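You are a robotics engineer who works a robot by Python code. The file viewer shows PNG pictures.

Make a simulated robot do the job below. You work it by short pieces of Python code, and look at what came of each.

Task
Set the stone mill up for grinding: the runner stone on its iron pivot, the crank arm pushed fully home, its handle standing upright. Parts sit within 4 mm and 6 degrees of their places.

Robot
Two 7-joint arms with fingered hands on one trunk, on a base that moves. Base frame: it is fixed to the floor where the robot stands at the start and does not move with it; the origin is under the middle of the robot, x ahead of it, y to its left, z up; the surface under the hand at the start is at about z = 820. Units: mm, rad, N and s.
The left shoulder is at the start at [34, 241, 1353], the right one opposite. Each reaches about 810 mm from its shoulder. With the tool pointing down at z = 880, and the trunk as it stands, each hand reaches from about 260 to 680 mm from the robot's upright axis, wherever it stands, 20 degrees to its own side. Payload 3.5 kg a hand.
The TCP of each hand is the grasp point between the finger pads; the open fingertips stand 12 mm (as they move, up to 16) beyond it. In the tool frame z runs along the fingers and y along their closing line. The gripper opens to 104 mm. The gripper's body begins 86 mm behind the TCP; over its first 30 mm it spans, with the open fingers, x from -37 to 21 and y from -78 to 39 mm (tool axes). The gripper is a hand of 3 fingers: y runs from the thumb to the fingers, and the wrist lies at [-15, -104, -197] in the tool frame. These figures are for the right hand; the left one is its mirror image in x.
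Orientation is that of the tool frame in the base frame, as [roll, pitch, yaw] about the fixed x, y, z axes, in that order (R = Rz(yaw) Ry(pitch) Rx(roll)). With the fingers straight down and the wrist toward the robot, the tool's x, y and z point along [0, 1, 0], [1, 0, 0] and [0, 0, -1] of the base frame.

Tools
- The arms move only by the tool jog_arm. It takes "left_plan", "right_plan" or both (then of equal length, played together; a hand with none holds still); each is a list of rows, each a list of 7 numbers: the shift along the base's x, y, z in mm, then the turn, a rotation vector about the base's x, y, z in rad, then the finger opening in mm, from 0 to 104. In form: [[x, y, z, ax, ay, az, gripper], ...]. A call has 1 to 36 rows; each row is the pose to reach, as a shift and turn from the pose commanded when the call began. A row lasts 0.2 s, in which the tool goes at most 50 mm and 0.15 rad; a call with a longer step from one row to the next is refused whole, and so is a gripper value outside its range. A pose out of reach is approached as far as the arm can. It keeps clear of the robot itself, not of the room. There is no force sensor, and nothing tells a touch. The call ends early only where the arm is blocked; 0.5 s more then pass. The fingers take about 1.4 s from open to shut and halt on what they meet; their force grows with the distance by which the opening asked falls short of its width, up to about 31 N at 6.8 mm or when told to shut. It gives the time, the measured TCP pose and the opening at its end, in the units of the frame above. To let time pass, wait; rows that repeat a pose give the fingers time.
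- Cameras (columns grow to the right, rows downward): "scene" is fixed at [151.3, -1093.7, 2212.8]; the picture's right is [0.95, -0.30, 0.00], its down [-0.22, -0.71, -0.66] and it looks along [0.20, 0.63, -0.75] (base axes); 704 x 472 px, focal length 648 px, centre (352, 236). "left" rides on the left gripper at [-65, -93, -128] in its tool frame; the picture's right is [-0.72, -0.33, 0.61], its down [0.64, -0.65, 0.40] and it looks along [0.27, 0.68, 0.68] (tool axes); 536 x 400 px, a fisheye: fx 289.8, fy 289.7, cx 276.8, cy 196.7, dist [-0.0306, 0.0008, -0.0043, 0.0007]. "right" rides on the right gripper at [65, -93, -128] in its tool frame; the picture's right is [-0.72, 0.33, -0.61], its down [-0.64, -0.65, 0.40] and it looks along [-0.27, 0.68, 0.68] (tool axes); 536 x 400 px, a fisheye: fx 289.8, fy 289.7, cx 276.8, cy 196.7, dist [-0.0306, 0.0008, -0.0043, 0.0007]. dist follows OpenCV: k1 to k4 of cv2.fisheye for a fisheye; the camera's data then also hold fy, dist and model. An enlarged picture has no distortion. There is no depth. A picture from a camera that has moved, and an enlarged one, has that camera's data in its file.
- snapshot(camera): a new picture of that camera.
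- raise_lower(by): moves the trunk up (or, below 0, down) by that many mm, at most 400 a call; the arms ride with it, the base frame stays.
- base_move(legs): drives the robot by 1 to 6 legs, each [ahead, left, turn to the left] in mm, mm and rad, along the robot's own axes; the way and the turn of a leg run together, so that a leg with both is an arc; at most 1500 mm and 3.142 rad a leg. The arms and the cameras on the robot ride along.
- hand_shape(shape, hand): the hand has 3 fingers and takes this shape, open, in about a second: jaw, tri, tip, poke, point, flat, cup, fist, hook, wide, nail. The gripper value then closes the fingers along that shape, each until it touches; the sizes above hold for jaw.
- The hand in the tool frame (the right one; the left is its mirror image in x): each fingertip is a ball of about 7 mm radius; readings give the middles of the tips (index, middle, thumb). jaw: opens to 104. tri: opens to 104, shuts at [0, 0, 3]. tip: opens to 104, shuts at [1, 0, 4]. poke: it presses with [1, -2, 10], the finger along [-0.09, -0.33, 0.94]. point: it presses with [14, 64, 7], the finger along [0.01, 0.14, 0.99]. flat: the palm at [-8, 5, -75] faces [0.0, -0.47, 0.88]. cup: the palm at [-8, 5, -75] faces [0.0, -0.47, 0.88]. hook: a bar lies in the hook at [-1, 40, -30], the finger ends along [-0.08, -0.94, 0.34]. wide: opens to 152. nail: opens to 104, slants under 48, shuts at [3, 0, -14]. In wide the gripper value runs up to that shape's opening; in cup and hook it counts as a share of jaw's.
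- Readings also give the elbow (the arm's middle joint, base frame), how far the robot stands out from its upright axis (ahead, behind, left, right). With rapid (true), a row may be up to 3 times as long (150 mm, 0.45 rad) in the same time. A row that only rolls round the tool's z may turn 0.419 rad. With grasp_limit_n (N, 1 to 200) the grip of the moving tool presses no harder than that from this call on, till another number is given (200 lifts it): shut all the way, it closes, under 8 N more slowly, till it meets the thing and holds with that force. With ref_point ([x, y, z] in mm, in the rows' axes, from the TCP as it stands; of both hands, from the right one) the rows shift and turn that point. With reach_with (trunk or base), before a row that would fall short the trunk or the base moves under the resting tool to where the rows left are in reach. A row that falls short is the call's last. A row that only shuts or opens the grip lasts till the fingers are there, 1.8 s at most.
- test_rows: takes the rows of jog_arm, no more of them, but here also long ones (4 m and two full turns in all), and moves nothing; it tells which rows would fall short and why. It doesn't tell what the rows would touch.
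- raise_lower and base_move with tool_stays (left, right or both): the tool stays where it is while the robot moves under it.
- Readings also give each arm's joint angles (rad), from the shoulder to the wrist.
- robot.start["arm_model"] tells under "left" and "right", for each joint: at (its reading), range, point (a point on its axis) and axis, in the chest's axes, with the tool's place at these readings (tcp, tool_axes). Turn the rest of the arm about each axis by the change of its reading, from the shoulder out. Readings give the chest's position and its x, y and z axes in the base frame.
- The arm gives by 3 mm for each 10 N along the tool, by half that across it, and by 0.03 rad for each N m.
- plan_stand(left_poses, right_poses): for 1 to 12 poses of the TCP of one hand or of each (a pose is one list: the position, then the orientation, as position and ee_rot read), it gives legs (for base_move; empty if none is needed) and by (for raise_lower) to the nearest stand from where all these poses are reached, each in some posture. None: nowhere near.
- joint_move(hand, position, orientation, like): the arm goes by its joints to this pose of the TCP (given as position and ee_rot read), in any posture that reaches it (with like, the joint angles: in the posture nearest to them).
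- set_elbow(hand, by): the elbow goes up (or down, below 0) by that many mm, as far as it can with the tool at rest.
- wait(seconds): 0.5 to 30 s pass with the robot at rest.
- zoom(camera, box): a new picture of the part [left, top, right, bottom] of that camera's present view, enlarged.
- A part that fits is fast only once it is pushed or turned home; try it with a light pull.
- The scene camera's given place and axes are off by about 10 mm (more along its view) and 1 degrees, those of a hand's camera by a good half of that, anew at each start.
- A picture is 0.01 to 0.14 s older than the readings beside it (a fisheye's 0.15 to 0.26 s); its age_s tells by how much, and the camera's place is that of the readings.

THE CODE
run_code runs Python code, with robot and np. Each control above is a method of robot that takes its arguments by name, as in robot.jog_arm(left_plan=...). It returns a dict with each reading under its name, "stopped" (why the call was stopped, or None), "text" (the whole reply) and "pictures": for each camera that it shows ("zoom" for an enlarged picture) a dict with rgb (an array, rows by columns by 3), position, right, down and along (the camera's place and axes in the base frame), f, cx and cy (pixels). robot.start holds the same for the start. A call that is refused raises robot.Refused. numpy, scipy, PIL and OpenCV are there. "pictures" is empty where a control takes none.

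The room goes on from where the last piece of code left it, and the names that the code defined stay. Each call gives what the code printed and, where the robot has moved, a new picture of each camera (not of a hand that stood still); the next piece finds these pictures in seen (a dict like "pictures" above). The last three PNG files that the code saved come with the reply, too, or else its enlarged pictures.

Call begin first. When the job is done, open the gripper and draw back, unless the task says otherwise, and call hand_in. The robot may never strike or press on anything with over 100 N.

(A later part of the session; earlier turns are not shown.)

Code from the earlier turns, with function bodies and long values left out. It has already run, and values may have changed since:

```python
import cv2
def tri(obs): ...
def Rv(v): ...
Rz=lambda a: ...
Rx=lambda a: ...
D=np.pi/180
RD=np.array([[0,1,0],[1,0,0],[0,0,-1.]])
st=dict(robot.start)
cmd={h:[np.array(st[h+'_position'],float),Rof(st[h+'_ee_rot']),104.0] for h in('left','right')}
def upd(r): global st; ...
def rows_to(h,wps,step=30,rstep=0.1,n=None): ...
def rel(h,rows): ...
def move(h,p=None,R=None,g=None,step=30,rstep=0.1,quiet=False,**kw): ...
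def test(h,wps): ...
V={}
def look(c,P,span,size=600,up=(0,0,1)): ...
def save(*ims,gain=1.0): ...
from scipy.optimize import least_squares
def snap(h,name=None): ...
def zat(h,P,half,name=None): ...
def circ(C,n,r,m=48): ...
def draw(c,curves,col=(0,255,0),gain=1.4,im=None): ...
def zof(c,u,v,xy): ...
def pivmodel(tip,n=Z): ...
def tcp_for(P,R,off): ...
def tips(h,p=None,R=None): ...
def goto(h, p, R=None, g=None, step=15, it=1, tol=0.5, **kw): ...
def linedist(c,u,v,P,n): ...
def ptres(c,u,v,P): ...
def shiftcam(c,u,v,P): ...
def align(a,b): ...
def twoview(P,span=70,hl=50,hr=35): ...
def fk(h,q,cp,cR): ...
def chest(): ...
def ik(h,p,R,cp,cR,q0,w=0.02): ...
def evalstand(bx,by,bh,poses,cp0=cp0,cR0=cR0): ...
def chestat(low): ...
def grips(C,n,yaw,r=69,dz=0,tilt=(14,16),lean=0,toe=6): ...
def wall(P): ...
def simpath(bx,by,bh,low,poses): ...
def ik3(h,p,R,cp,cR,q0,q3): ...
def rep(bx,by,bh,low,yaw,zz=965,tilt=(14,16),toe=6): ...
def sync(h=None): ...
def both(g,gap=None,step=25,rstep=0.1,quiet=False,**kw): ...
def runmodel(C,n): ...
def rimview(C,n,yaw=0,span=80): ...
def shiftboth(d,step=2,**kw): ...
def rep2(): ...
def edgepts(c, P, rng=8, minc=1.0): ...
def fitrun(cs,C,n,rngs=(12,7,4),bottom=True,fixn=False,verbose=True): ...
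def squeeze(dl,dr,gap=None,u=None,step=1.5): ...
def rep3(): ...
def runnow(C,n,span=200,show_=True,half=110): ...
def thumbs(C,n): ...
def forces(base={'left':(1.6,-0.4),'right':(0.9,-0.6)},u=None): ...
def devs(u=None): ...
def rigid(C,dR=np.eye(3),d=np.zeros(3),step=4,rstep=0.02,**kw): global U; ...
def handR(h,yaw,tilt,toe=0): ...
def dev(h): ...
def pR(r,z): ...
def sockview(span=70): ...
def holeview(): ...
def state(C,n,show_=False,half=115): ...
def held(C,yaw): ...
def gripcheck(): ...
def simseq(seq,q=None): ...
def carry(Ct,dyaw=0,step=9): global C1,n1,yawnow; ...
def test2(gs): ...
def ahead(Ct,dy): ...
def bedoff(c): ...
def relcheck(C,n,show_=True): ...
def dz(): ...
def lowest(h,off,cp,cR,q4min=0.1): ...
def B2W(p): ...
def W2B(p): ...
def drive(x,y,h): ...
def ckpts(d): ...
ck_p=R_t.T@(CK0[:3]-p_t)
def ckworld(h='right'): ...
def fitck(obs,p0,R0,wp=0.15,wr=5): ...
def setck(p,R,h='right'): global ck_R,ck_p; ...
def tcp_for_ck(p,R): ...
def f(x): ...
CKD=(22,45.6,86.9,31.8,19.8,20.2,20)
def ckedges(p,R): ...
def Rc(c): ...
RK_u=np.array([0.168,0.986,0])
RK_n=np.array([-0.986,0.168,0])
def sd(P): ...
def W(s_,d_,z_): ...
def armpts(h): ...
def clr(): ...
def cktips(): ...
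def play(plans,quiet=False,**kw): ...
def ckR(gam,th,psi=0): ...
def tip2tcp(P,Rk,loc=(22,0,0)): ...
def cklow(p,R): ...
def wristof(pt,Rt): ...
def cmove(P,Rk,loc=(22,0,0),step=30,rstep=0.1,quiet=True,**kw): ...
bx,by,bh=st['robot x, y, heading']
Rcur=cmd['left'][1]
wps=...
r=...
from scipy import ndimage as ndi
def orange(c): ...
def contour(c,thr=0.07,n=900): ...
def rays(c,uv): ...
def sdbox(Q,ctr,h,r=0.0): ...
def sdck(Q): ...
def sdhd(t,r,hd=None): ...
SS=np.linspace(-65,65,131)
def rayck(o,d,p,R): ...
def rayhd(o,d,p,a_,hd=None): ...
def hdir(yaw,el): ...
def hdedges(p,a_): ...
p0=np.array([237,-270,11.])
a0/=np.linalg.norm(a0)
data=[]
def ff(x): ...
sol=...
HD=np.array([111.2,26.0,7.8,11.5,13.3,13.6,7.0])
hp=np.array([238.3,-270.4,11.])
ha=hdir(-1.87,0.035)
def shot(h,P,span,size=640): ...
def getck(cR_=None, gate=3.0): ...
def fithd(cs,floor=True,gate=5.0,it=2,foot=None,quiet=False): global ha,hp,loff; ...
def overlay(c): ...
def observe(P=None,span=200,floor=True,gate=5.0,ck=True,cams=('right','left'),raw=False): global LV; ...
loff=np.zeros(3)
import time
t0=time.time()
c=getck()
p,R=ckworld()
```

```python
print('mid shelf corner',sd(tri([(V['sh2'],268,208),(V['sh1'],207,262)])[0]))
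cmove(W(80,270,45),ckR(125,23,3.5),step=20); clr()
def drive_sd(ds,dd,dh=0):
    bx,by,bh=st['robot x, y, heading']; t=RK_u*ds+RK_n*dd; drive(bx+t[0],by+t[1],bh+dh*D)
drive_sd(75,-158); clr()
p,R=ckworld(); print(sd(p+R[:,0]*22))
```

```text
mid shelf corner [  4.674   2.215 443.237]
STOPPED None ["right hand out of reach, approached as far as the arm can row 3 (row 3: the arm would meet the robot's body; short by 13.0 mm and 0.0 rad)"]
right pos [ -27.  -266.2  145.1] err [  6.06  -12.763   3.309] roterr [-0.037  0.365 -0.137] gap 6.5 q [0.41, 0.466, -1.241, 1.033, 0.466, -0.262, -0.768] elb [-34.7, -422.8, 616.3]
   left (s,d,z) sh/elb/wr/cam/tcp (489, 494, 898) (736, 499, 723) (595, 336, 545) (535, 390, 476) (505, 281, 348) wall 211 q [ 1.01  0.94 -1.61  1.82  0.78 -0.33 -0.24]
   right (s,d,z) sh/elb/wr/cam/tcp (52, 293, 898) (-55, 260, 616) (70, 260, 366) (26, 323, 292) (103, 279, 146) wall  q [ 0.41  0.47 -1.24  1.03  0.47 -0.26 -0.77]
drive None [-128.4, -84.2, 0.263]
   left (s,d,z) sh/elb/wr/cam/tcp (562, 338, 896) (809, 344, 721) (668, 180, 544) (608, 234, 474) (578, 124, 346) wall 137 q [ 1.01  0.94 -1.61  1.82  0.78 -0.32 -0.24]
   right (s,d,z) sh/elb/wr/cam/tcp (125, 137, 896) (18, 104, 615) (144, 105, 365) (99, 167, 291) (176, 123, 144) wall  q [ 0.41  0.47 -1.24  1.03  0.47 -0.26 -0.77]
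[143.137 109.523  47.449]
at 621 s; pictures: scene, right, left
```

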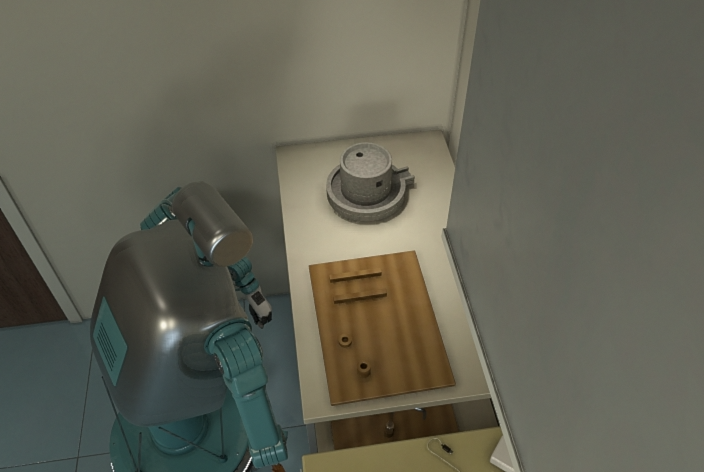

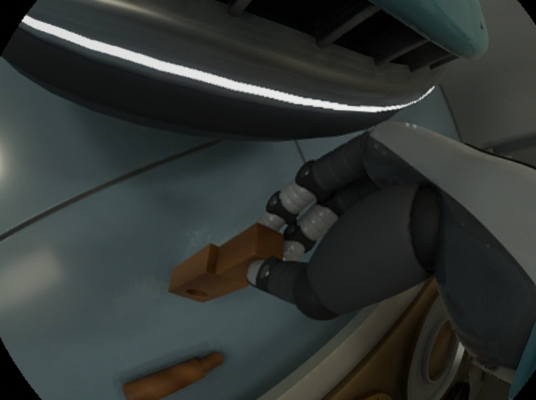

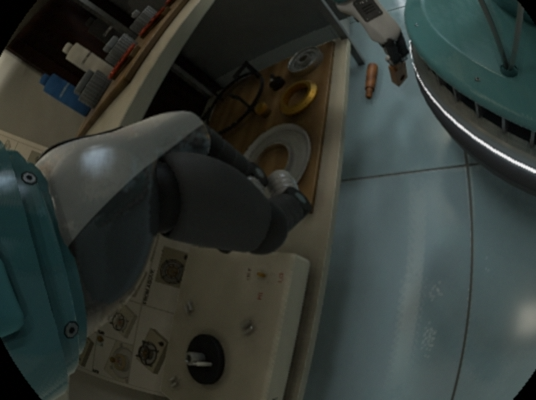

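```python
bx,by,bh=st['robot x, y, heading']
Rl=Rz(bh-85*D)@RD@Rx(-25*D)
pl=W(540,105,350)
r=robot.test_rows(left_plan=rel('left',rows_to('left',[(pl,Rl,None)],n=2))); print(r['text'][:200])
if 'every row' in r['text']: move('left',pl,Rl,step=25); 
clr()
c=snap('left'); save(look(c,W(140,80,260),620,800),gain=1.8)
```

```text
every row is in reach
left fingertips at the last pose, as now bent (base frame): [[204.0, 162.0, 399.0], [218.0, 168.0, 398.0], [203.0, 122.0, 375.0]]
left pos [218.5 136.  348.5] err [ 0.31  0.42 -1.5 ] roterr [ 0.119 -0.201  0.099] gap 0.0 q [1.426, 0.7, -2.346, 1.492, 0.812, 0.569, -0.084] elb [123.5, 417.3, 734.7]
   left (s,d,z) sh/elb/wr/cam/tcp (562, 338, 896) (801, 245, 735) (702, 179, 482) (628, 229, 424) (540, 103, 348) wall 144 q [ 1.43  0.7  -2.35  1.49  0.81  0.57 -0.08]
   right (s,d,z) sh/elb/wr/cam/tcp (125, 137, 896) (19, 104, 615) (144, 104, 365) (100, 167, 291) (177, 123, 144) wall  q [ 0.41  0.46 -1.24  1.03  0.47 -0.26 -0.77]
at 623 s; pictures: scene, left, o117.png
```

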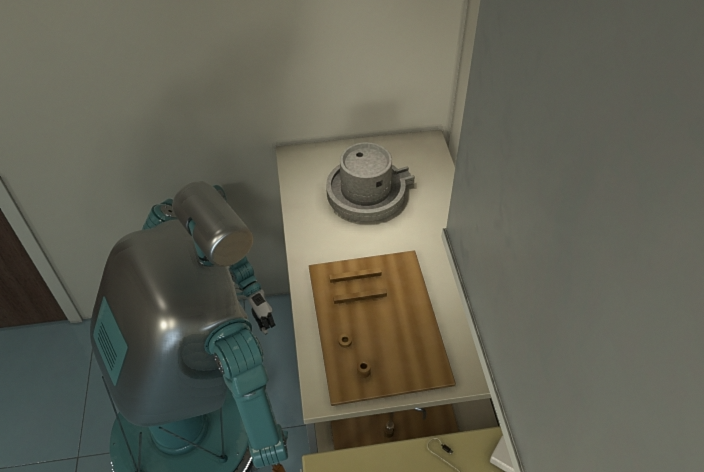

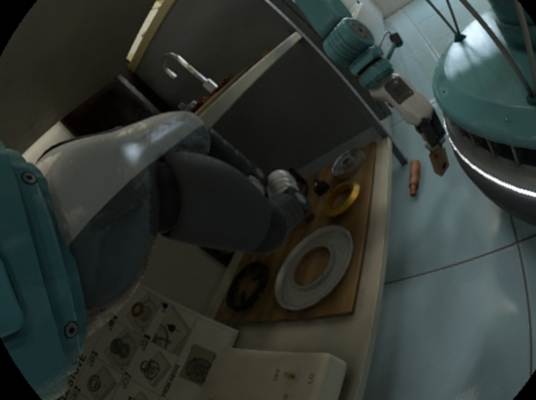

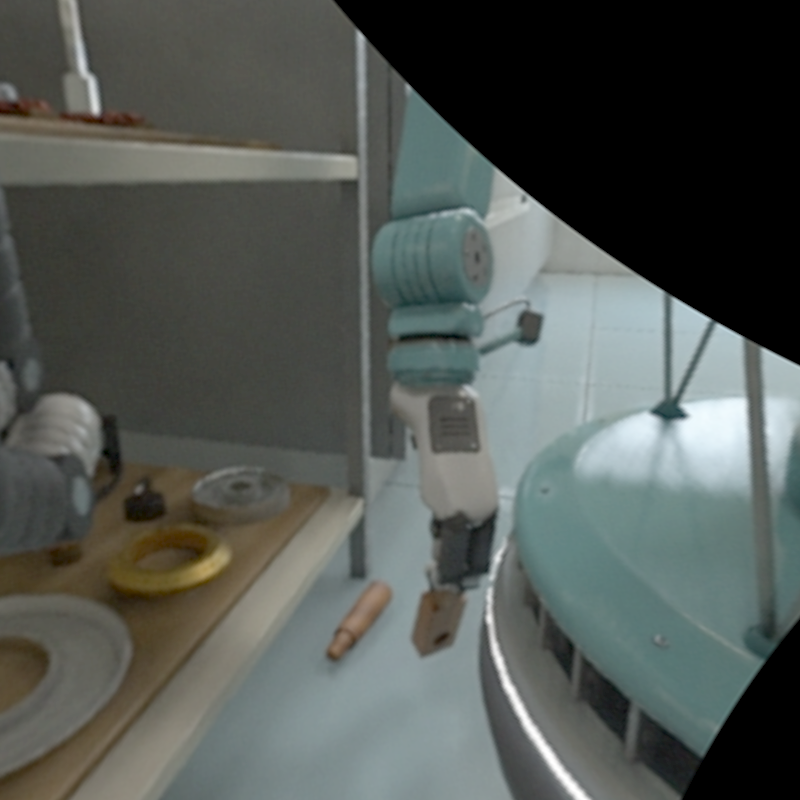

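```python
observe(P=W(100,40,25),span=260,ck=False,gate=8)
def shelfdraw(c):
    cur=[np.array([W(0,0,103),W(400,0,103)]),np.array([W(0,0,85),W(400,0,85)]),np.array([W(0,0,103),W(0,0,0),W(-19,0,0),W(-19,0,103)])]
    return draw(c,cur,gain=1.7)
save(*[shelfdraw(c) for c in LV])
def lean(a_,dirv): return Rv(np.cross([0,0,1.],dirv)*a_*D)
def simck(seq):
    cp,cR=chest(); q=np.array(st['right_joint angles'])
    for P,Rk in seq:
        pt,Rt=tip2tcp(P,Rk); q,e,pts=ik('right',pt,Rt,cp,cR,q); el,wr=pts[3],pts[5]
        fa=wr+(el-wr)*np.clip((435-wr[2])/(el[2]-wr[2]),0,1); pk=P-Rk[:,0]*22
        print('tip',sd(P).round(),'e',round(e,1),'q4',q[3].round(2),'elb',sd(el).round(),'forearm d',sd(fa)[1].round(),'wr',sd(wr).round(),'low',{k:tuple(sd(v).round()) for k,v in cklow(pk,Rk).items()} if 0 else min(v[2] for v in cklow(pk,Rk).values()))
Rp=lean(9,RK_n)@ckR(125,23,3.5)
seq=[(W(170,60,25),lean(5,RK_n)@ckR(125,23,3.5)),(W(175,-3,14),Rp),(W(175,-3,11),Rp),(W(150,10,10),Rp),(W(120,40,10),Rp),(W(102,0,11),Rp)]
simck(seq); test('right',[tip2tcp(*a_) for a_ in seq])
```

```text
handle tip [144.8  15.1  10.6] top [34.5 29.1 15.7] yaw -106.9 el 2.6 left off [0.8 1.1 0.6] n [(167, 0), (167, 177)] res 0.2
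peg tip in crank frame [76.  70.2 46.2] axis [ 0.25 -0.77  0.59] | crank end (s,d,z) [144.7 108.3  46.7] lowest 41.9
tip [170.  60.  25.] e 0.0 q4 0.77 elb [ 69. 102. 601.] forearm d 93.0 wr [172.  87. 341.] low 20.5
tip [175.  -3.  14.] e 0.0 q4 0.44 elb [120.  75. 600.] forearm d 58.0 wr [177.  46. 328.] low 8.3
tip [175.  -3.  11.] e 0.0 q4 0.34 elb [135.  79. 599.] forearm d 59.0 wr [177.  46. 325.] low 5.3
tip [150.  10.  10.] e 0.0 q4 0.43 elb [107.  84. 599.] forearm d 69.0 wr [152.  59. 324.] low 4.3
tip [120.  40.  10.] e 0.0 q4 0.53 elb [ 76. 106. 599.] forearm d 96.0 wr [122.  89. 324.] low 4.3
tip [102.   0.  11.] e 0.0 q4 0.43 elb [ 84.  78. 602.] forearm d 61.0 wr [104.  49. 325.] low 5.3
every row is in reach
right fingertips at the last pose, as now bent (base frame): [[212.0, -265.0, 91.0], [231.0, -269.0, 101.0], [224.0, -285.0, 106.0]]
at 623 s; pictures: scene, o118.png, o119.png
```

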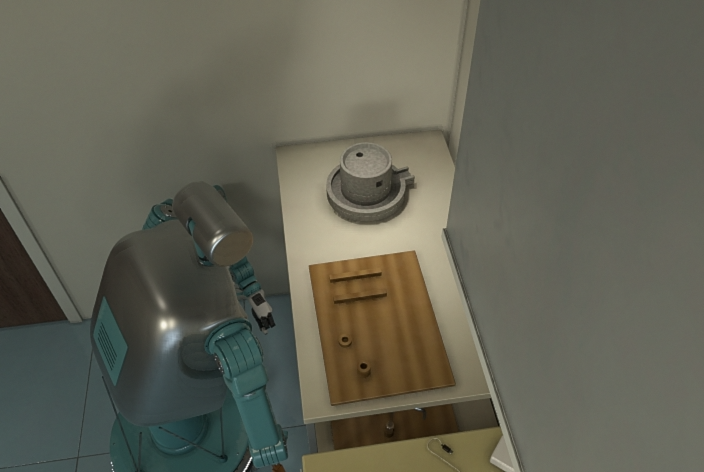

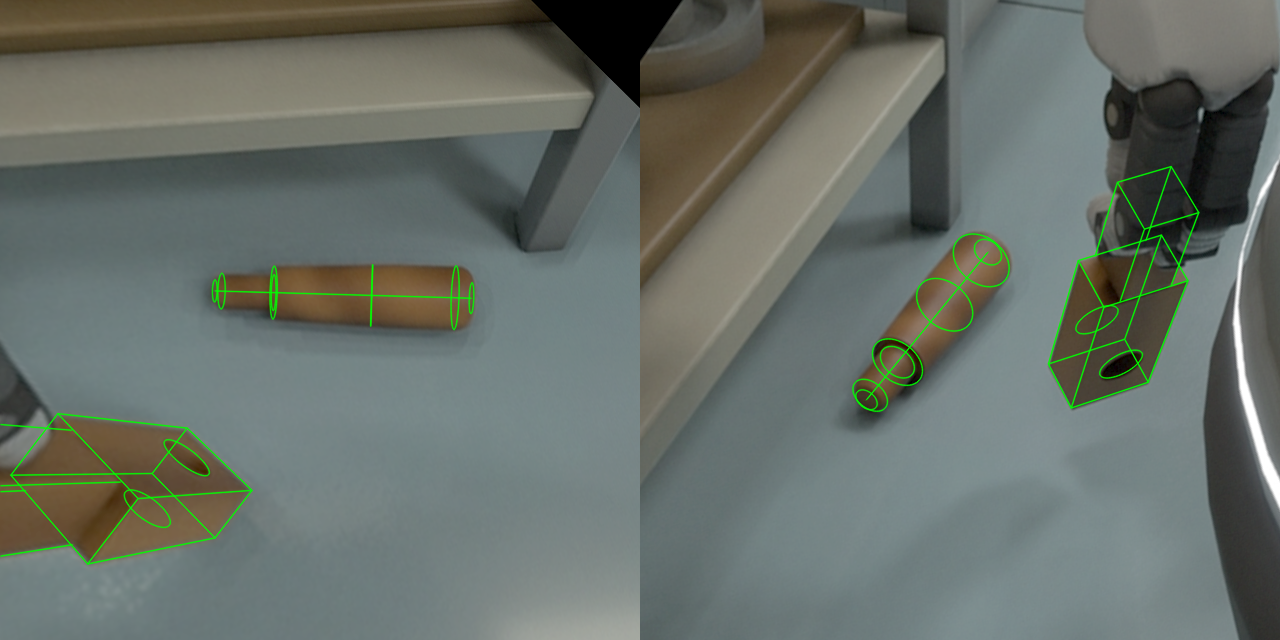

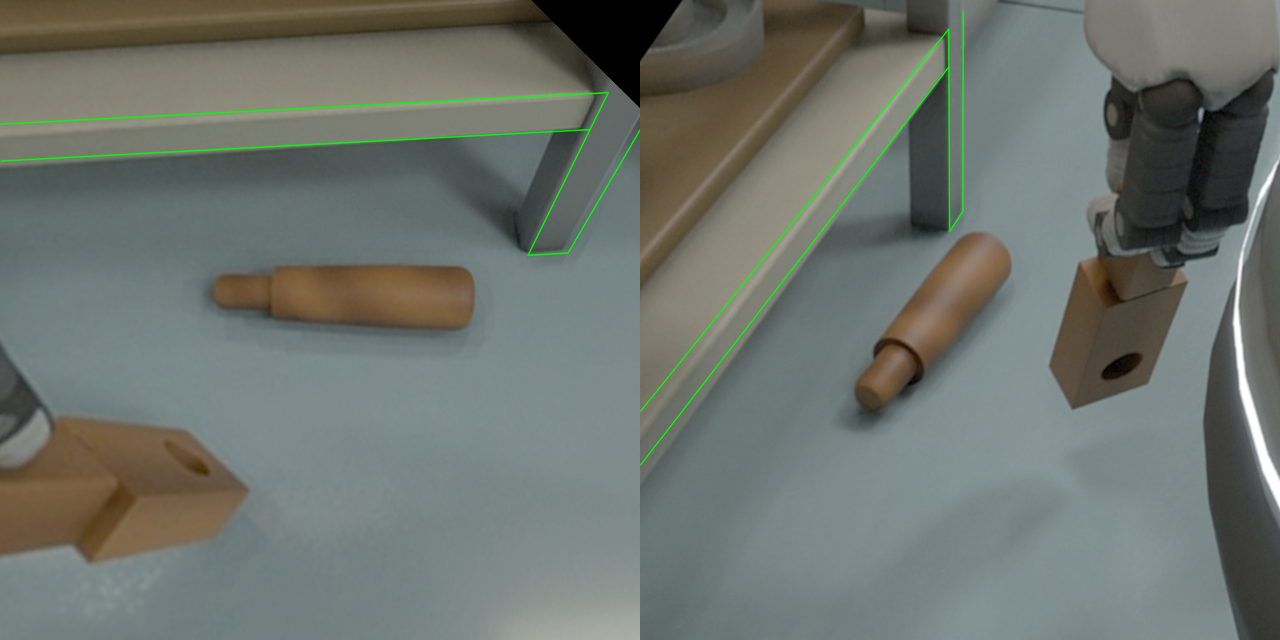

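```python
cmove(W(165,70,28),lean(4,RK_n)@ckR(125,23,3.5),step=12); clr()
cmove(W(176,22,16),Rp,step=10); upd(robot.wait(seconds=0.5)); clr()
c=snap('left'); save(look(c,W(140,40,260),620,700),gain=1.8)
observe(P=W(135,20,25),span=200,ck=False,gate=5)
```

```text
left (s,d,z) sh/elb/wr/cam/tcp (562, 338, 896) (802, 246, 736) (703, 180, 482) (628, 229, 424) (541, 104, 347) wall 144 q [ 1.43  0.7  -2.35  1.49  0.81  0.57 -0.08]
   right (s,d,z) sh/elb/wr/cam/tcp (125, 137, 896) (60, 102, 603) (166, 91, 344) (121, 148, 265) (198, 94, 122) wall  q [ 0.48  0.34 -1.24  0.8   0.44 -0.18 -0.79]
   left (s,d,z) sh/elb/wr/cam/tcp (562, 338, 896) (802, 246, 736) (703, 180, 482) (628, 229, 424) (541, 104, 347) wall 144 q [ 1.43  0.7  -2.35  1.49  0.81  0.57 -0.08]
   right (s,d,z) sh/elb/wr/cam/tcp (125, 137, 896) (101, 97, 597) (177, 72, 329) (132, 121, 245) (209, 54, 108) wall  q [ 0.55  0.22 -1.24  0.55  0.42 -0.06 -0.81]
handle tip [144.2  17.2  16.2] top [34.  23.6  3.2] yaw -103.0 el -6.7 left off [-2.1  9.6  8.2] n [(189, 0), (25, 187)] res 0.25
peg tip in crank frame [ 33.3 -18.8  25.1] axis [ 0.4  -0.73  0.56] | crank end (s,d,z) [177.2  22.4  15. ] lowest 9.1
at 627 s; pictures: scene, right, o120.png, o121.png
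```

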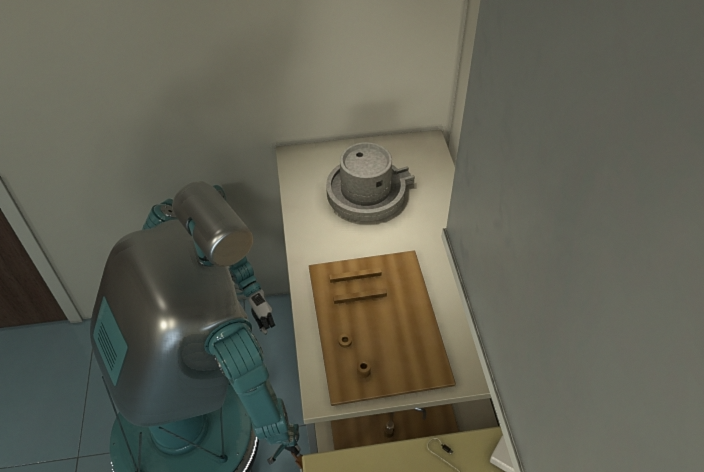

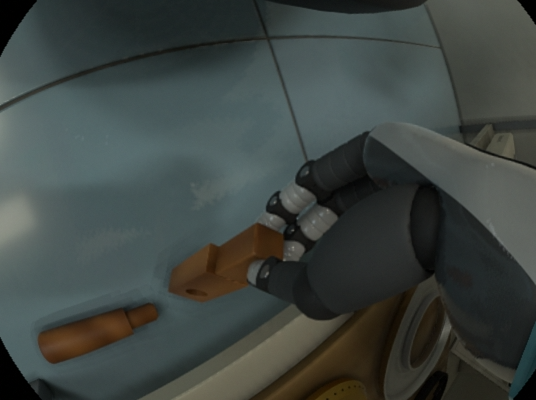

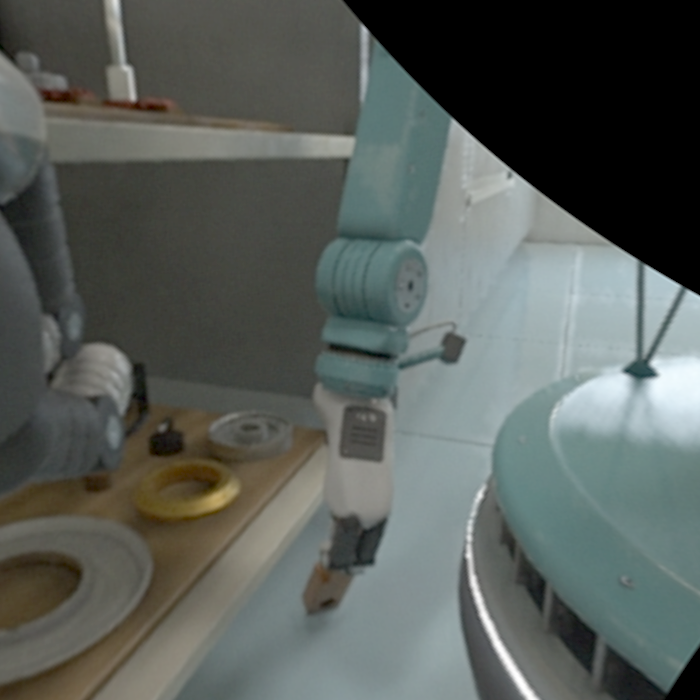

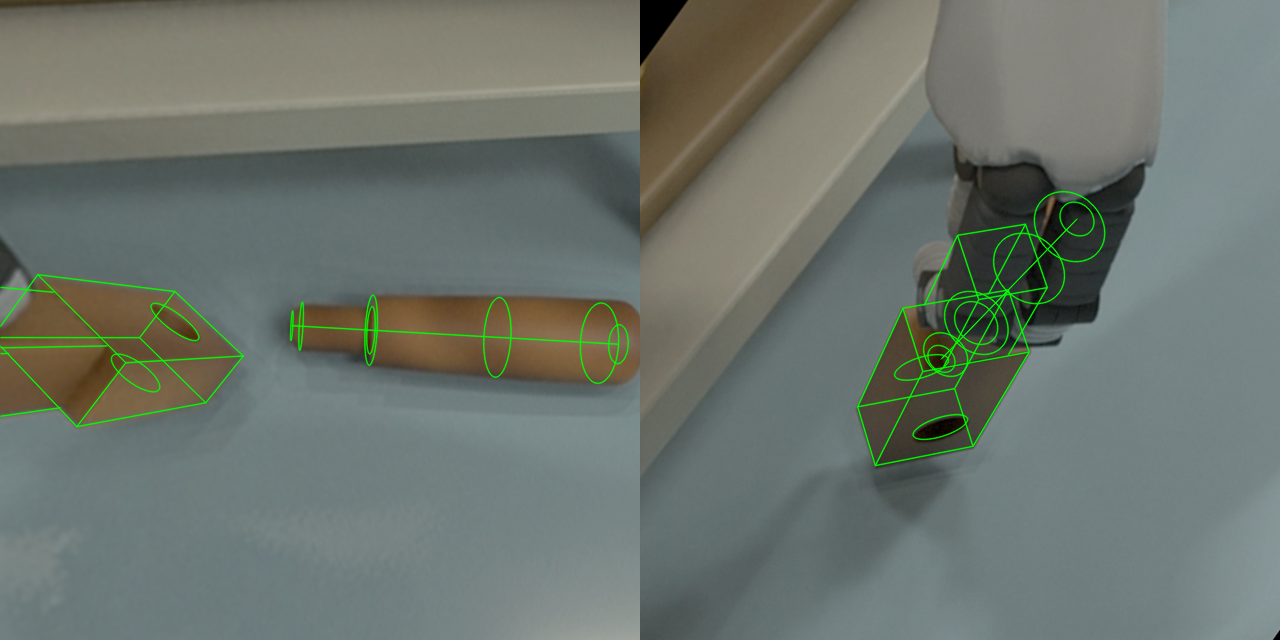

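```python
def fitfloor(c,search=True):
    # handle lying on the floor, one view; global start from the orange blob if asked
    global hp,ha
    p,R=ckworld(); o=np.array(c['position']); d=rays(c,contour(c)); d=d[rayck(o,d,p,R)>1.5]
    Q=o+d*((13-o[2])/d[:,2])[:,None]
    x=np.array([hp[0],hp[1],np.arctan2(ha[1],ha[0])])
    if search:
        im=(orange(c)>0.07); vv,uu=np.nonzero(im[::4,::4]); dd=rays(c,np.c_[uu*4,vv*4].astype(float)); ok=rayck(o,dd,p,R)>1.5
        lab=np.zeros(im[::4,::4].shape,bool); lab[vv[ok],uu[ok]]=True; lb,n=ndi.label(lab); best=None
        for i in range(1,n+1):
            v_,u_=np.nonzero(lb==i)
            if len(v_)<60: continue
            d2=rays(c,np.c_[u_*4,v_*4].astype(float)); P=(o+d2*((13-o[2])/d2[:,2])[:,None])[:,:2]; m=P.mean(0); w,E=np.linalg.eigh(np.cov((P-m).T))
            if not(4<np.sqrt(w[0])<13 and 14<np.sqrt(w[1])<42): continue
            sc_=np.linalg.norm(m-(hp+ha*62)[:2])
            if best is None or sc_<best[0]: best=(sc_,P,m,E[:,1])
        if best:
            _,P,m,e=best; e=e*np.sign(e@ha[:2]); t=(P-m)@e; tip=m+e*(t.max()-112); x=np.array([*tip,np.arctan2(e[1],e[0])])
    for g in (6,2):
        rh=rayhd(o,d,np.r_[x[:2],11.2],hdir(x[2],0.035)); k=np.abs(rh)<g; dh=d[k][::max(1,k.sum()//200)]
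        so=least_squares(lambda x:rayhd(o,dh,np.r_[x[:2],11.2],hdir(x[2],0.035)),x,loss='soft_l1',f_scale=0.4,x_scale=[1,1,.02],max_nfev=20); x=so.x
    hp=np.r_[x[:2],11.2]; ha=hdir(x[2],0.035)
    a_=sd(hp+ha*100)-sd(hp)
    print('handle tip',sd(hp)[:2].round(1),'CoM',sd(hp+ha*63)[:2].round(1),'top',sd(hp+ha*HD[0])[:2].round(1),'angle (0=top toward -s, 90=top toward rack)',round(np.arctan2(-a_[1],-a_[0])/D,1),'n',len(dh),'res',np.median(np.abs(so.fun)).round(2))
def obsR(P=None,span=230,ck=False,h='right',search=True):
    if ck: getck()
    p,R=ckworld()
    c=shot(h,hp+ha*40 if P is None else P,span); c['who']=h
    try: fitfloor(c,search)
    except Exception as e: print('fit failed',e)
    print('crank end',sd(p+R[:,0]*22).round(1),'lowest',min(v[2] for v in cklow(p,R).values()),'peg tip in crank frame',(R.T@(hp-p)).round(1))
    save(overlay(c)); return c
hp=W(144.8,15.1,11.2); ha=hdir(-106.9*D,0.035); loff=np.zeros(3)
cmove(W(174,8,13),Rp,step=8); cmove(W(173,-1,11),Rp,step=5); upd(robot.wait(seconds=0.5)); clr()
c=obsR()
```

```text
left (s,d,z) sh/elb/wr/cam/tcp (562, 338, 896) (802, 246, 736) (703, 180, 482) (628, 229, 424) (541, 104, 347) wall 144 q [ 1.43  0.7  -2.35  1.49  0.81  0.57 -0.08]
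   right (s,d,z) sh/elb/wr/cam/tcp (125, 137, 896) (136, 82, 599) (173, 49, 323) (128, 98, 240) (206, 31, 103) wall  q [ 0.69  0.14 -1.73  0.32  0.62  0.1  -0.53]
handle tip [143.5  16.4] CoM [81.  24.1] top [33.2 30.1] angle (0=top toward -s, 90=top toward rack) -7.1 n 222 res 0.24
crank end [173.2   0.   10. ] lowest 4.1 peg tip in crank frame [ 24.2 -32.1  10.6]
at 629 s; pictures: scene, right, o122.png
```

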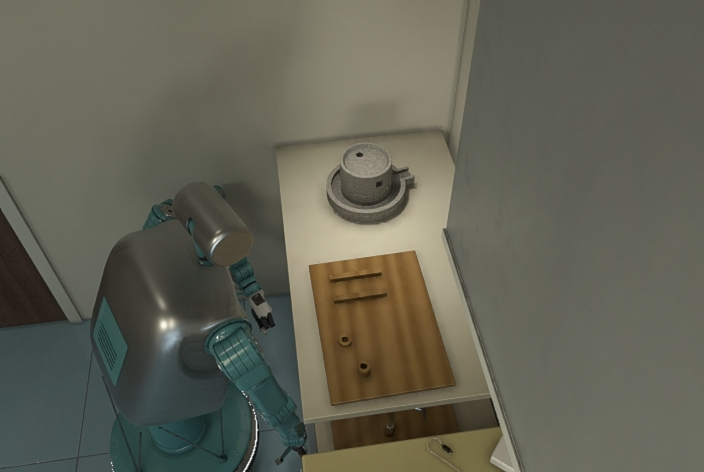

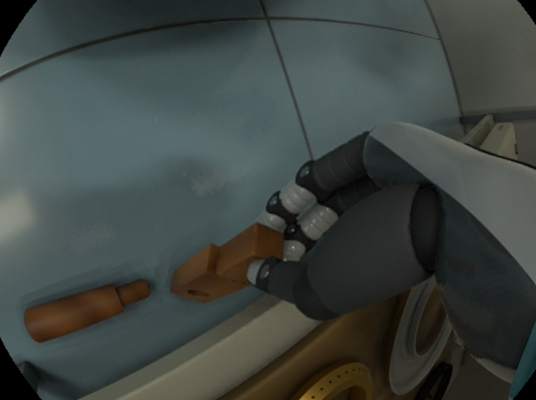

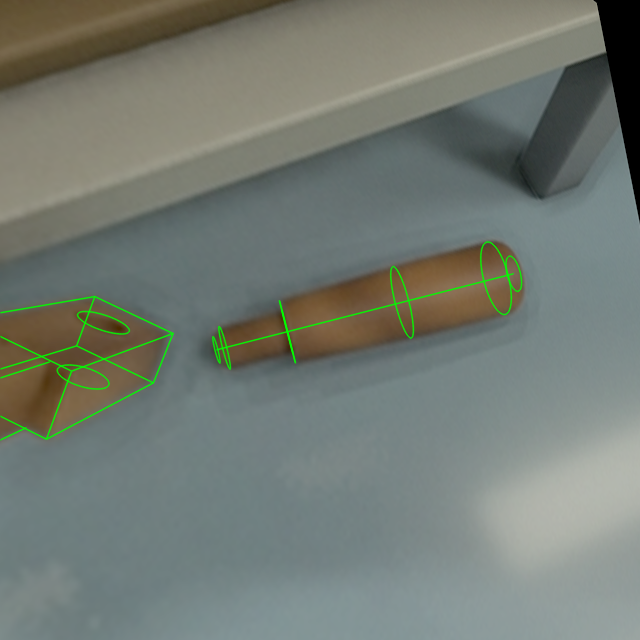

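```python
cmove(W(153,-1,11),Rp,step=4); cmove(W(140,18,10.5),Rp,step=2.5); upd(robot.wait(seconds=1.0)); clr()
c=obsR()
```

```text
left (s,d,z) sh/elb/wr/cam/tcp (562, 338, 896) (802, 246, 736) (703, 180, 482) (628, 229, 424) (541, 104, 347) wall 144 q [ 1.43  0.7  -2.35  1.49  0.81  0.57 -0.08]
   right (s,d,z) sh/elb/wr/cam/tcp (125, 137, 896) (98, 89, 599) (141, 67, 323) (97, 116, 240) (174, 49, 102) wall  q [ 0.59  0.24 -1.46  0.46  0.57  0.07 -0.75]
handle tip [140.4  46.6] CoM [80.3 27.8] top [34.3 13.5] angle (0=top toward -s, 90=top toward rack) 17.3 n 220 res 0.34
crank end [141.7  18.3   9.2] lowest 3.4 peg tip in crank frame [ 10.1 -21.2 -14.5]
at 634 s; pictures: scene, right, o123.png
```

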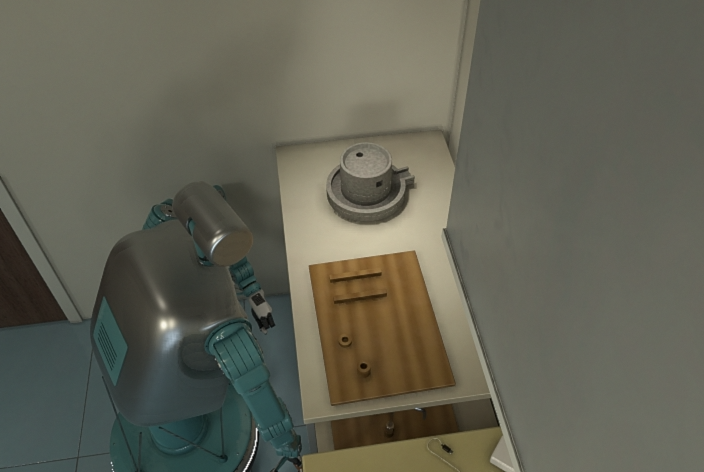

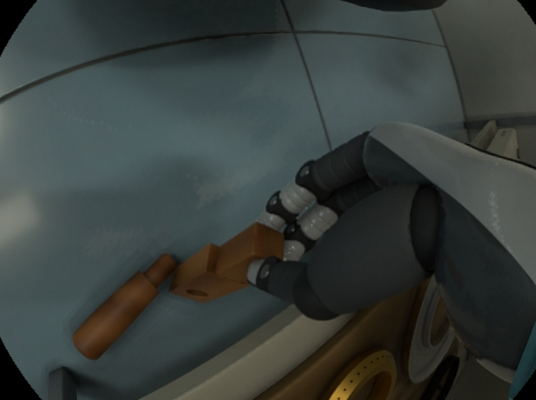

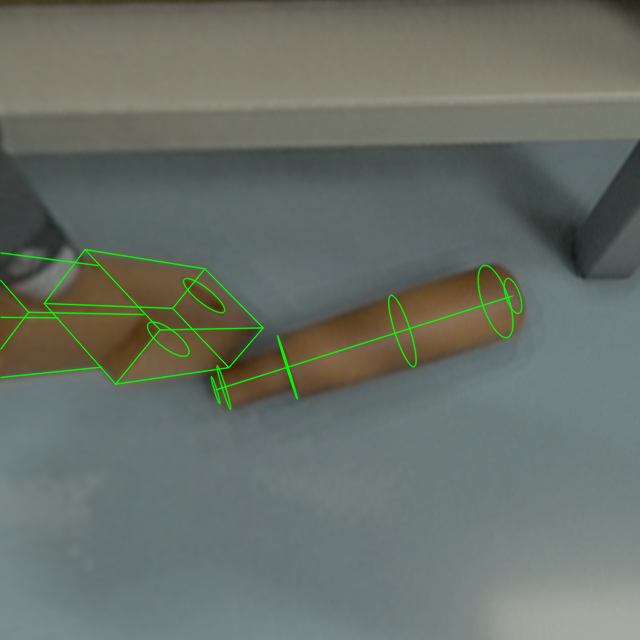

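```python
cmove(W(128,37,10.5),Rp,step=3); cmove(W(133,28,10.5),Rp,step=5); upd(robot.wait(seconds=0.8))
c=obsR()
```

```text
handle tip [128.4  66.4] CoM [77.4 29.5] top [38.4  1.2] angle (0=top toward -s, 90=top toward rack) 36.0 n 242 res 0.32
crank end [134.3  26.8   9.5] lowest 3.7 peg tip in crank frame [  7.5 -32.6 -18.3]
at 638 s; pictures: scene, right, o124.png
```

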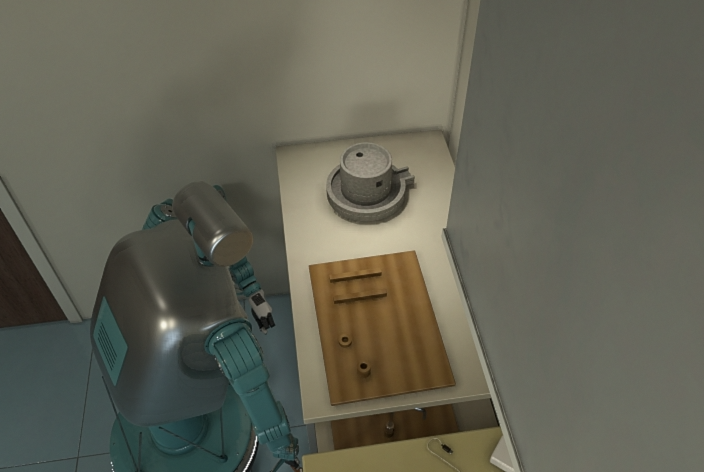

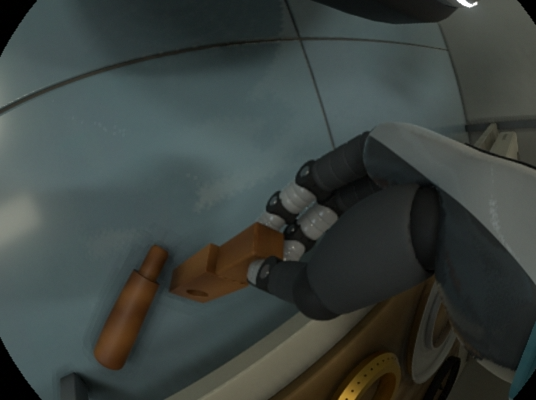

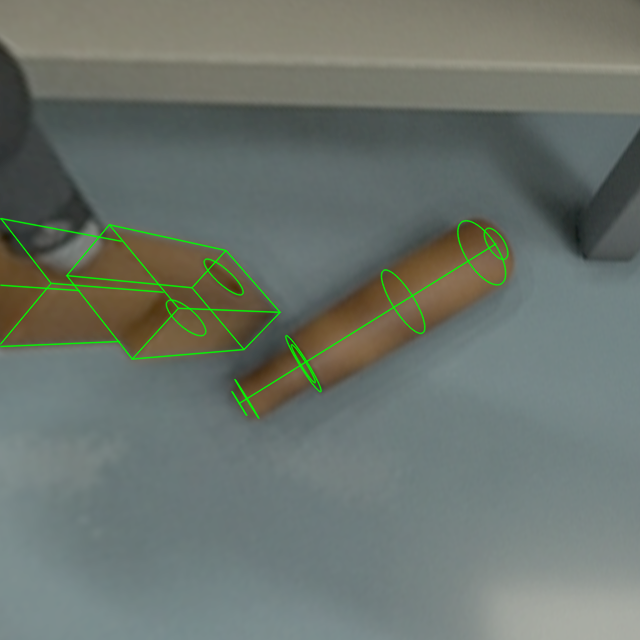

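```python
Rp=lean(9,RK_n)@ckR(116,23,3.5)
seq=[(W(112,8,11),Rp),(W(97,-3,11),Rp),(W(91.4-0.588*40,3.3+0.809*40,11),lean(6,RK_n)@ckR(116,23,3.5))]
simck(seq)
cmove(*seq[0],step=6); cmove(*seq[1],step=5); clr(); cmove(*seq[2],step=3); upd(robot.wait(seconds=1.0)); clr()
c=obsR(P=W(70,70,12))
```

```text
tip [112.   8.  11.] e 0.0 q4 0.47 elb [ 81.  85. 601.] forearm d 68.0 wr [114.  57. 325.] low 5.2
tip [97. -3. 11.] e 0.0 q4 0.41 elb [ 83.  78. 602.] forearm d 59.0 wr [ 99.  46. 325.] low 5.2
tip [68. 36. 11.] e 0.0 q4 0.49 elb [ 57.  85. 606.] forearm d 75.0 wr [ 70.  68. 327.] low 6.1
   left (s,d,z) sh/elb/wr/cam/tcp (562, 338, 896) (802, 246, 736) (703, 180, 482) (628, 229, 424) (541, 104, 347) wall 144 q [ 1.43  0.7  -2.35  1.49  0.81  0.57 -0.08]
   right (s,d,z) sh/elb/wr/cam/tcp (125, 137, 896) (89, 80, 601) (98, 45, 323) (64, 100, 239) (134, 22, 104) wall  q [ 0.62  0.28 -1.56  0.36  0.59  0.21 -0.51]
   left (s,d,z) sh/elb/wr/cam/tcp (562, 338, 896) (802, 246, 736) (703, 180, 482) (628, 229, 424) (541, 104, 347) wall 144 q [ 1.43  0.7  -2.35  1.49  0.81  0.57 -0.08]
   right (s,d,z) sh/elb/wr/cam/tcp (125, 137, 896) (59, 86, 605) (70, 68, 326) (35, 128, 245) (105, 56, 105) wall  q [ 0.55  0.36 -1.53  0.48  0.58  0.2  -0.54]
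handle tip [110.1  95.8] CoM [54.9 65.4] top [12.7 42.2] angle (0=top toward -s, 90=top toward rack) 28.8 n 250 res 0.32
crank end [68.4 36.2 10.7] lowest 5.7 peg tip in crank frame [ -9.6 -25.7 -60.2]
at 645 s; pictures: scene, right, o125.png
```

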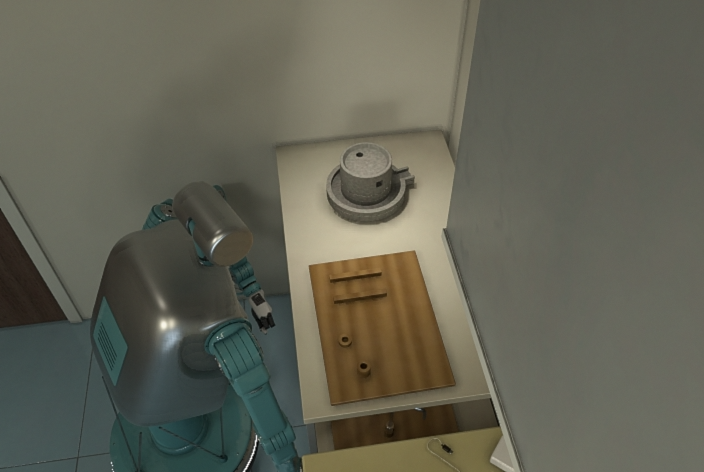

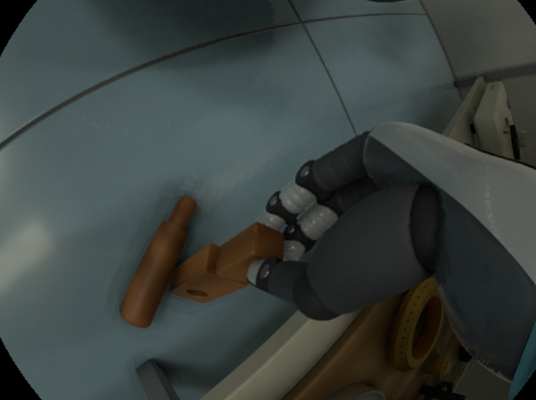

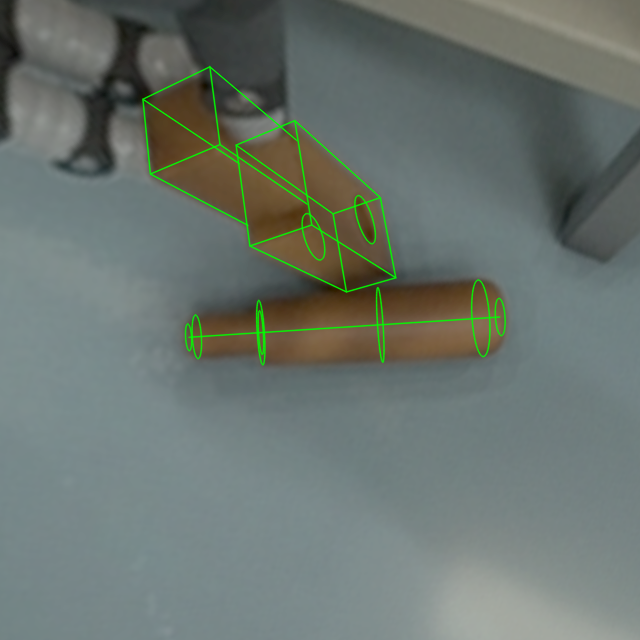

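```python
def hstate():
    a_=sd(hp+ha*100)-sd(hp); return sd(hp+ha*71)[:2],np.arctan2(-a_[1],-a_[0])
def rad(t): return 7.8 if t<26 else np.interp(t,[26,68.6,111],[11.5,13.3,13.6])
def pushpose(piv,beta,t,gap=0,z=10.5,ln=3):
    e=np.array([np.cos(beta),np.sin(beta)]); m=np.array([np.sin(beta),-np.cos(beta)])
    c_=piv+e*(71-t-1.5)+m*(rad(t)+16+gap)
    return W(c_[0],c_[1],z),lean(ln,RK_n)@ckR(80.3+beta/D,23,3.5)
def cpath(seq,step=3,rstep=0.06,loc=(22,0,0),**kw):
    wps=[(*tip2tcp(P,Rk,loc),None) for P,Rk in seq]
    return play({'right':rows_to('right',wps,step,rstep)},quiet=True,**kw)
piv,beta=hstate()
seq0=[pushpose(piv,beta,66,8,ln=5),pushpose(piv,beta,11,9)]
seq1=[pushpose(piv+np.array([-1,1])*i*0.8,beta+(68*D-beta)*i/5,11) for i in range(6)]
simck(seq0+seq1[-1:]); r=test('right',[tip2tcp(*a_) for a_ in seq0+seq1])
if 'every row' in r['text']:
    cpath(seq0,step=8); cpath(seq1,step=4); upd(robot.wait(seconds=0.8)); clr()
    hp=W(*(piv+71*np.array([np.cos(68*D),np.sin(68*D)])),11.2); ha=(W(*piv,11.2)-hp)/71
    c=obsR(P=W(55,80,12),ck=True)
```

```text
tip [69. 31. 10.] e 0.0 q4 0.46 elb [ 62.  81. 606.] forearm d 66.0 wr [ 71.  58. 327.] low 5.9
tip [115.  61.  10.] e 0.0 q4 0.58 elb [ 67.  93. 602.] forearm d 83.0 wr [117.  77. 328.] low 6.3
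tip [ 88. 111.  10.] e 0.0 q4 0.62 elb [ 55. 101. 604.] forearm d 117.0 wr [ 90. 128. 327.] low 5.6
right hand would fall short: row 8 (row 8: the arm would meet the robot's body; short by 15.0 mm and 0.14 rad; no clear posture reaches the last pose from here; with reach_with the robot looks for a place from which the rows are in reach)
right fingertips at the last pose, as now bent (base frame): [[92.0, -274.0, 94.0], [111.0, -270.0, 102.0], [113.0, -287.0, 107.0]]
at 645 s; pictures: scene
```

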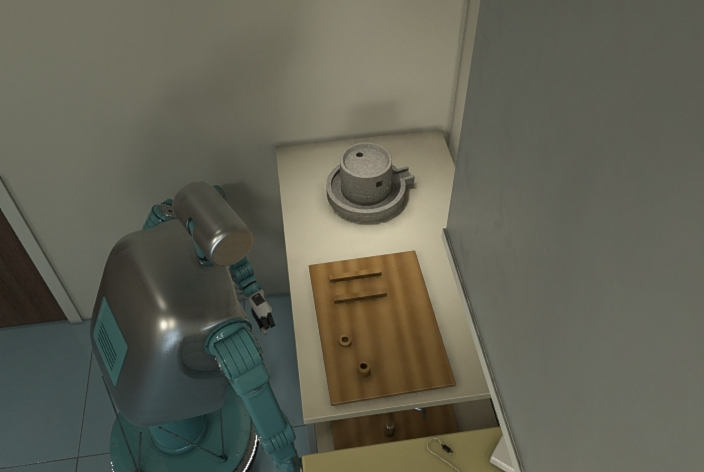

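```python
cpath([seq0[0],(W(110,45,48),lean(4,RK_n)@ckR(112,23,3.5))],step=10)
drive_sd(-25,45); clr()
c=obsR(P=W(60,70,12))
piv,beta=hstate()
seq0=[pushpose(piv,beta,11,10,z=45,ln=6),pushpose(piv,beta,11,9,ln=6)]
seq1=[pushpose(piv+np.array([-1,1])*i*0.8,beta+(68*D-beta)*i/5,11,ln=5) for i in range(6)]
simck(seq0+seq1[-1:]); r=test('right',[tip2tcp(*a_) for a_ in seq0+seq1])
```

```text
drive None [-177.4, -101.4, 0.262]
   left (s,d,z) sh/elb/wr/cam/tcp (538, 385, 898) (778, 292, 737) (678, 226, 483) (604, 276, 425) (517, 150, 349) wall 168 q [ 1.43  0.7  -2.35  1.49  0.81  0.57 -0.08]
   right (s,d,z) sh/elb/wr/cam/tcp (101, 184, 898) (-19, 155, 621) (87, 112, 366) (58, 178, 287) (123, 107, 145) wall  q [ 0.35  0.49 -1.    1.    0.57 -0.2  -0.87]
handle tip [110.7  94.1] CoM [55.5 63.7] top [13.3 40.5] angle (0=top toward -s, 90=top toward rack) 28.8 n 204 res 0.3
crank end [85.9 92.  47.8] lowest 43.6 peg tip in crank frame [ 45.7  10.5 -35.9]
tip [116.  58.  45.] e 0.0 q4 0.92 elb [  8. 150. 611.] forearm d 108.0 wr [118.  91. 361.] low 40.1
tip [116.  59.  10.] e 0.0 q4 0.43 elb [ 78. 124. 601.] forearm d 104.0 wr [117.  92. 326.] low 5.6
tip [ 89. 109.  10.] e 0.0 q4 0.57 elb [ 55. 125. 604.] forearm d 133.0 wr [ 90. 137. 327.] low 5.6
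every row is in reach
right fingertips at the last pose, as now bent (base frame): [[92.0, -273.0, 93.0], [111.0, -270.0, 101.0], [112.0, -287.0, 107.0]]
at 649 s; pictures: scene, right, left, o126.png
```

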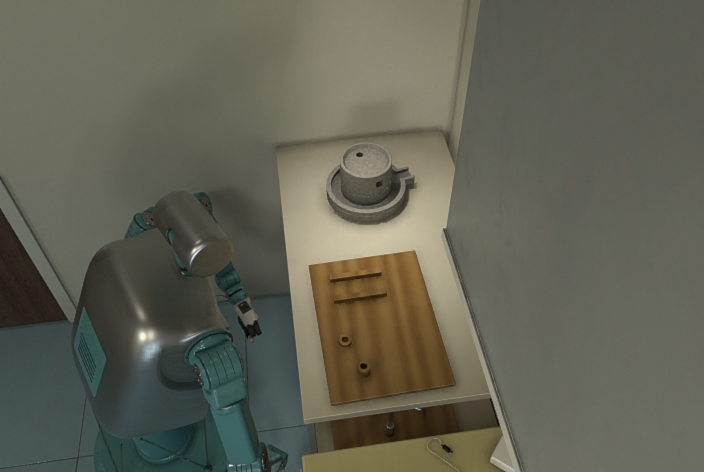

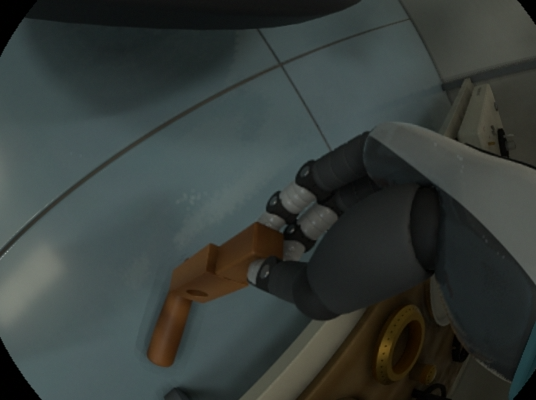

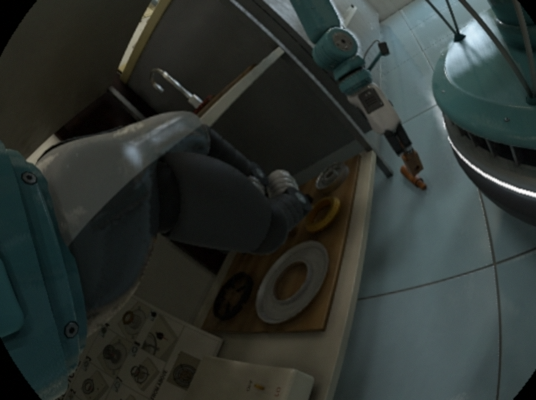

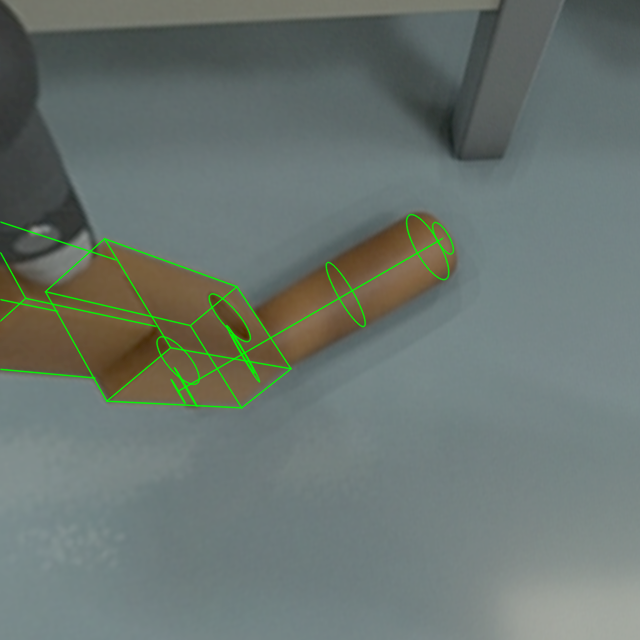

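```python
cpath(seq0,step=8); cpath(seq1,step=4); cpath([pushpose(piv+np.array([-4,4]),68*D,11,8,ln=5)],step=5); upd(robot.wait(seconds=0.8)); clr()
hp=W(*(piv+71*np.array([np.cos(68*D),np.sin(68*D)])),11.2); ha=(W(*piv,11.2)-hp)/71
c=obsR(P=W(55,80,12),ck=True)
```

```text
left (s,d,z) sh/elb/wr/cam/tcp (538, 385, 898) (778, 292, 737) (679, 226, 483) (605, 276, 425) (517, 150, 348) wall 168 q [ 1.43  0.7  -2.35  1.49  0.81  0.57 -0.08]
   right (s,d,z) sh/elb/wr/cam/tcp (101, 184, 898) (63, 118, 604) (99, 131, 327) (33, 164, 250) (121, 142, 105) wall  q [ 0.68  0.3  -1.97  0.57  0.67  0.05 -0.76]
ck in hand [ 6.1 -4.4 81.5] moved [-0.7 -0.1 -0.3] rot [-0.5 -0.4  1. ] n 284 res 0.09 gap 6.5
handle tip [ 91.1 144. ] CoM [ 31.6 123.3] top [-13.9 107.5] angle (0=top toward -s, 90=top toward rack) 19.2 n 235 res 0.22
crank end [ 99.  106.9   9.3] lowest 4.5 peg tip in crank frame [  6.1 -21.6 -26.8]
at 658 s; pictures: scene, right, o127.png
```

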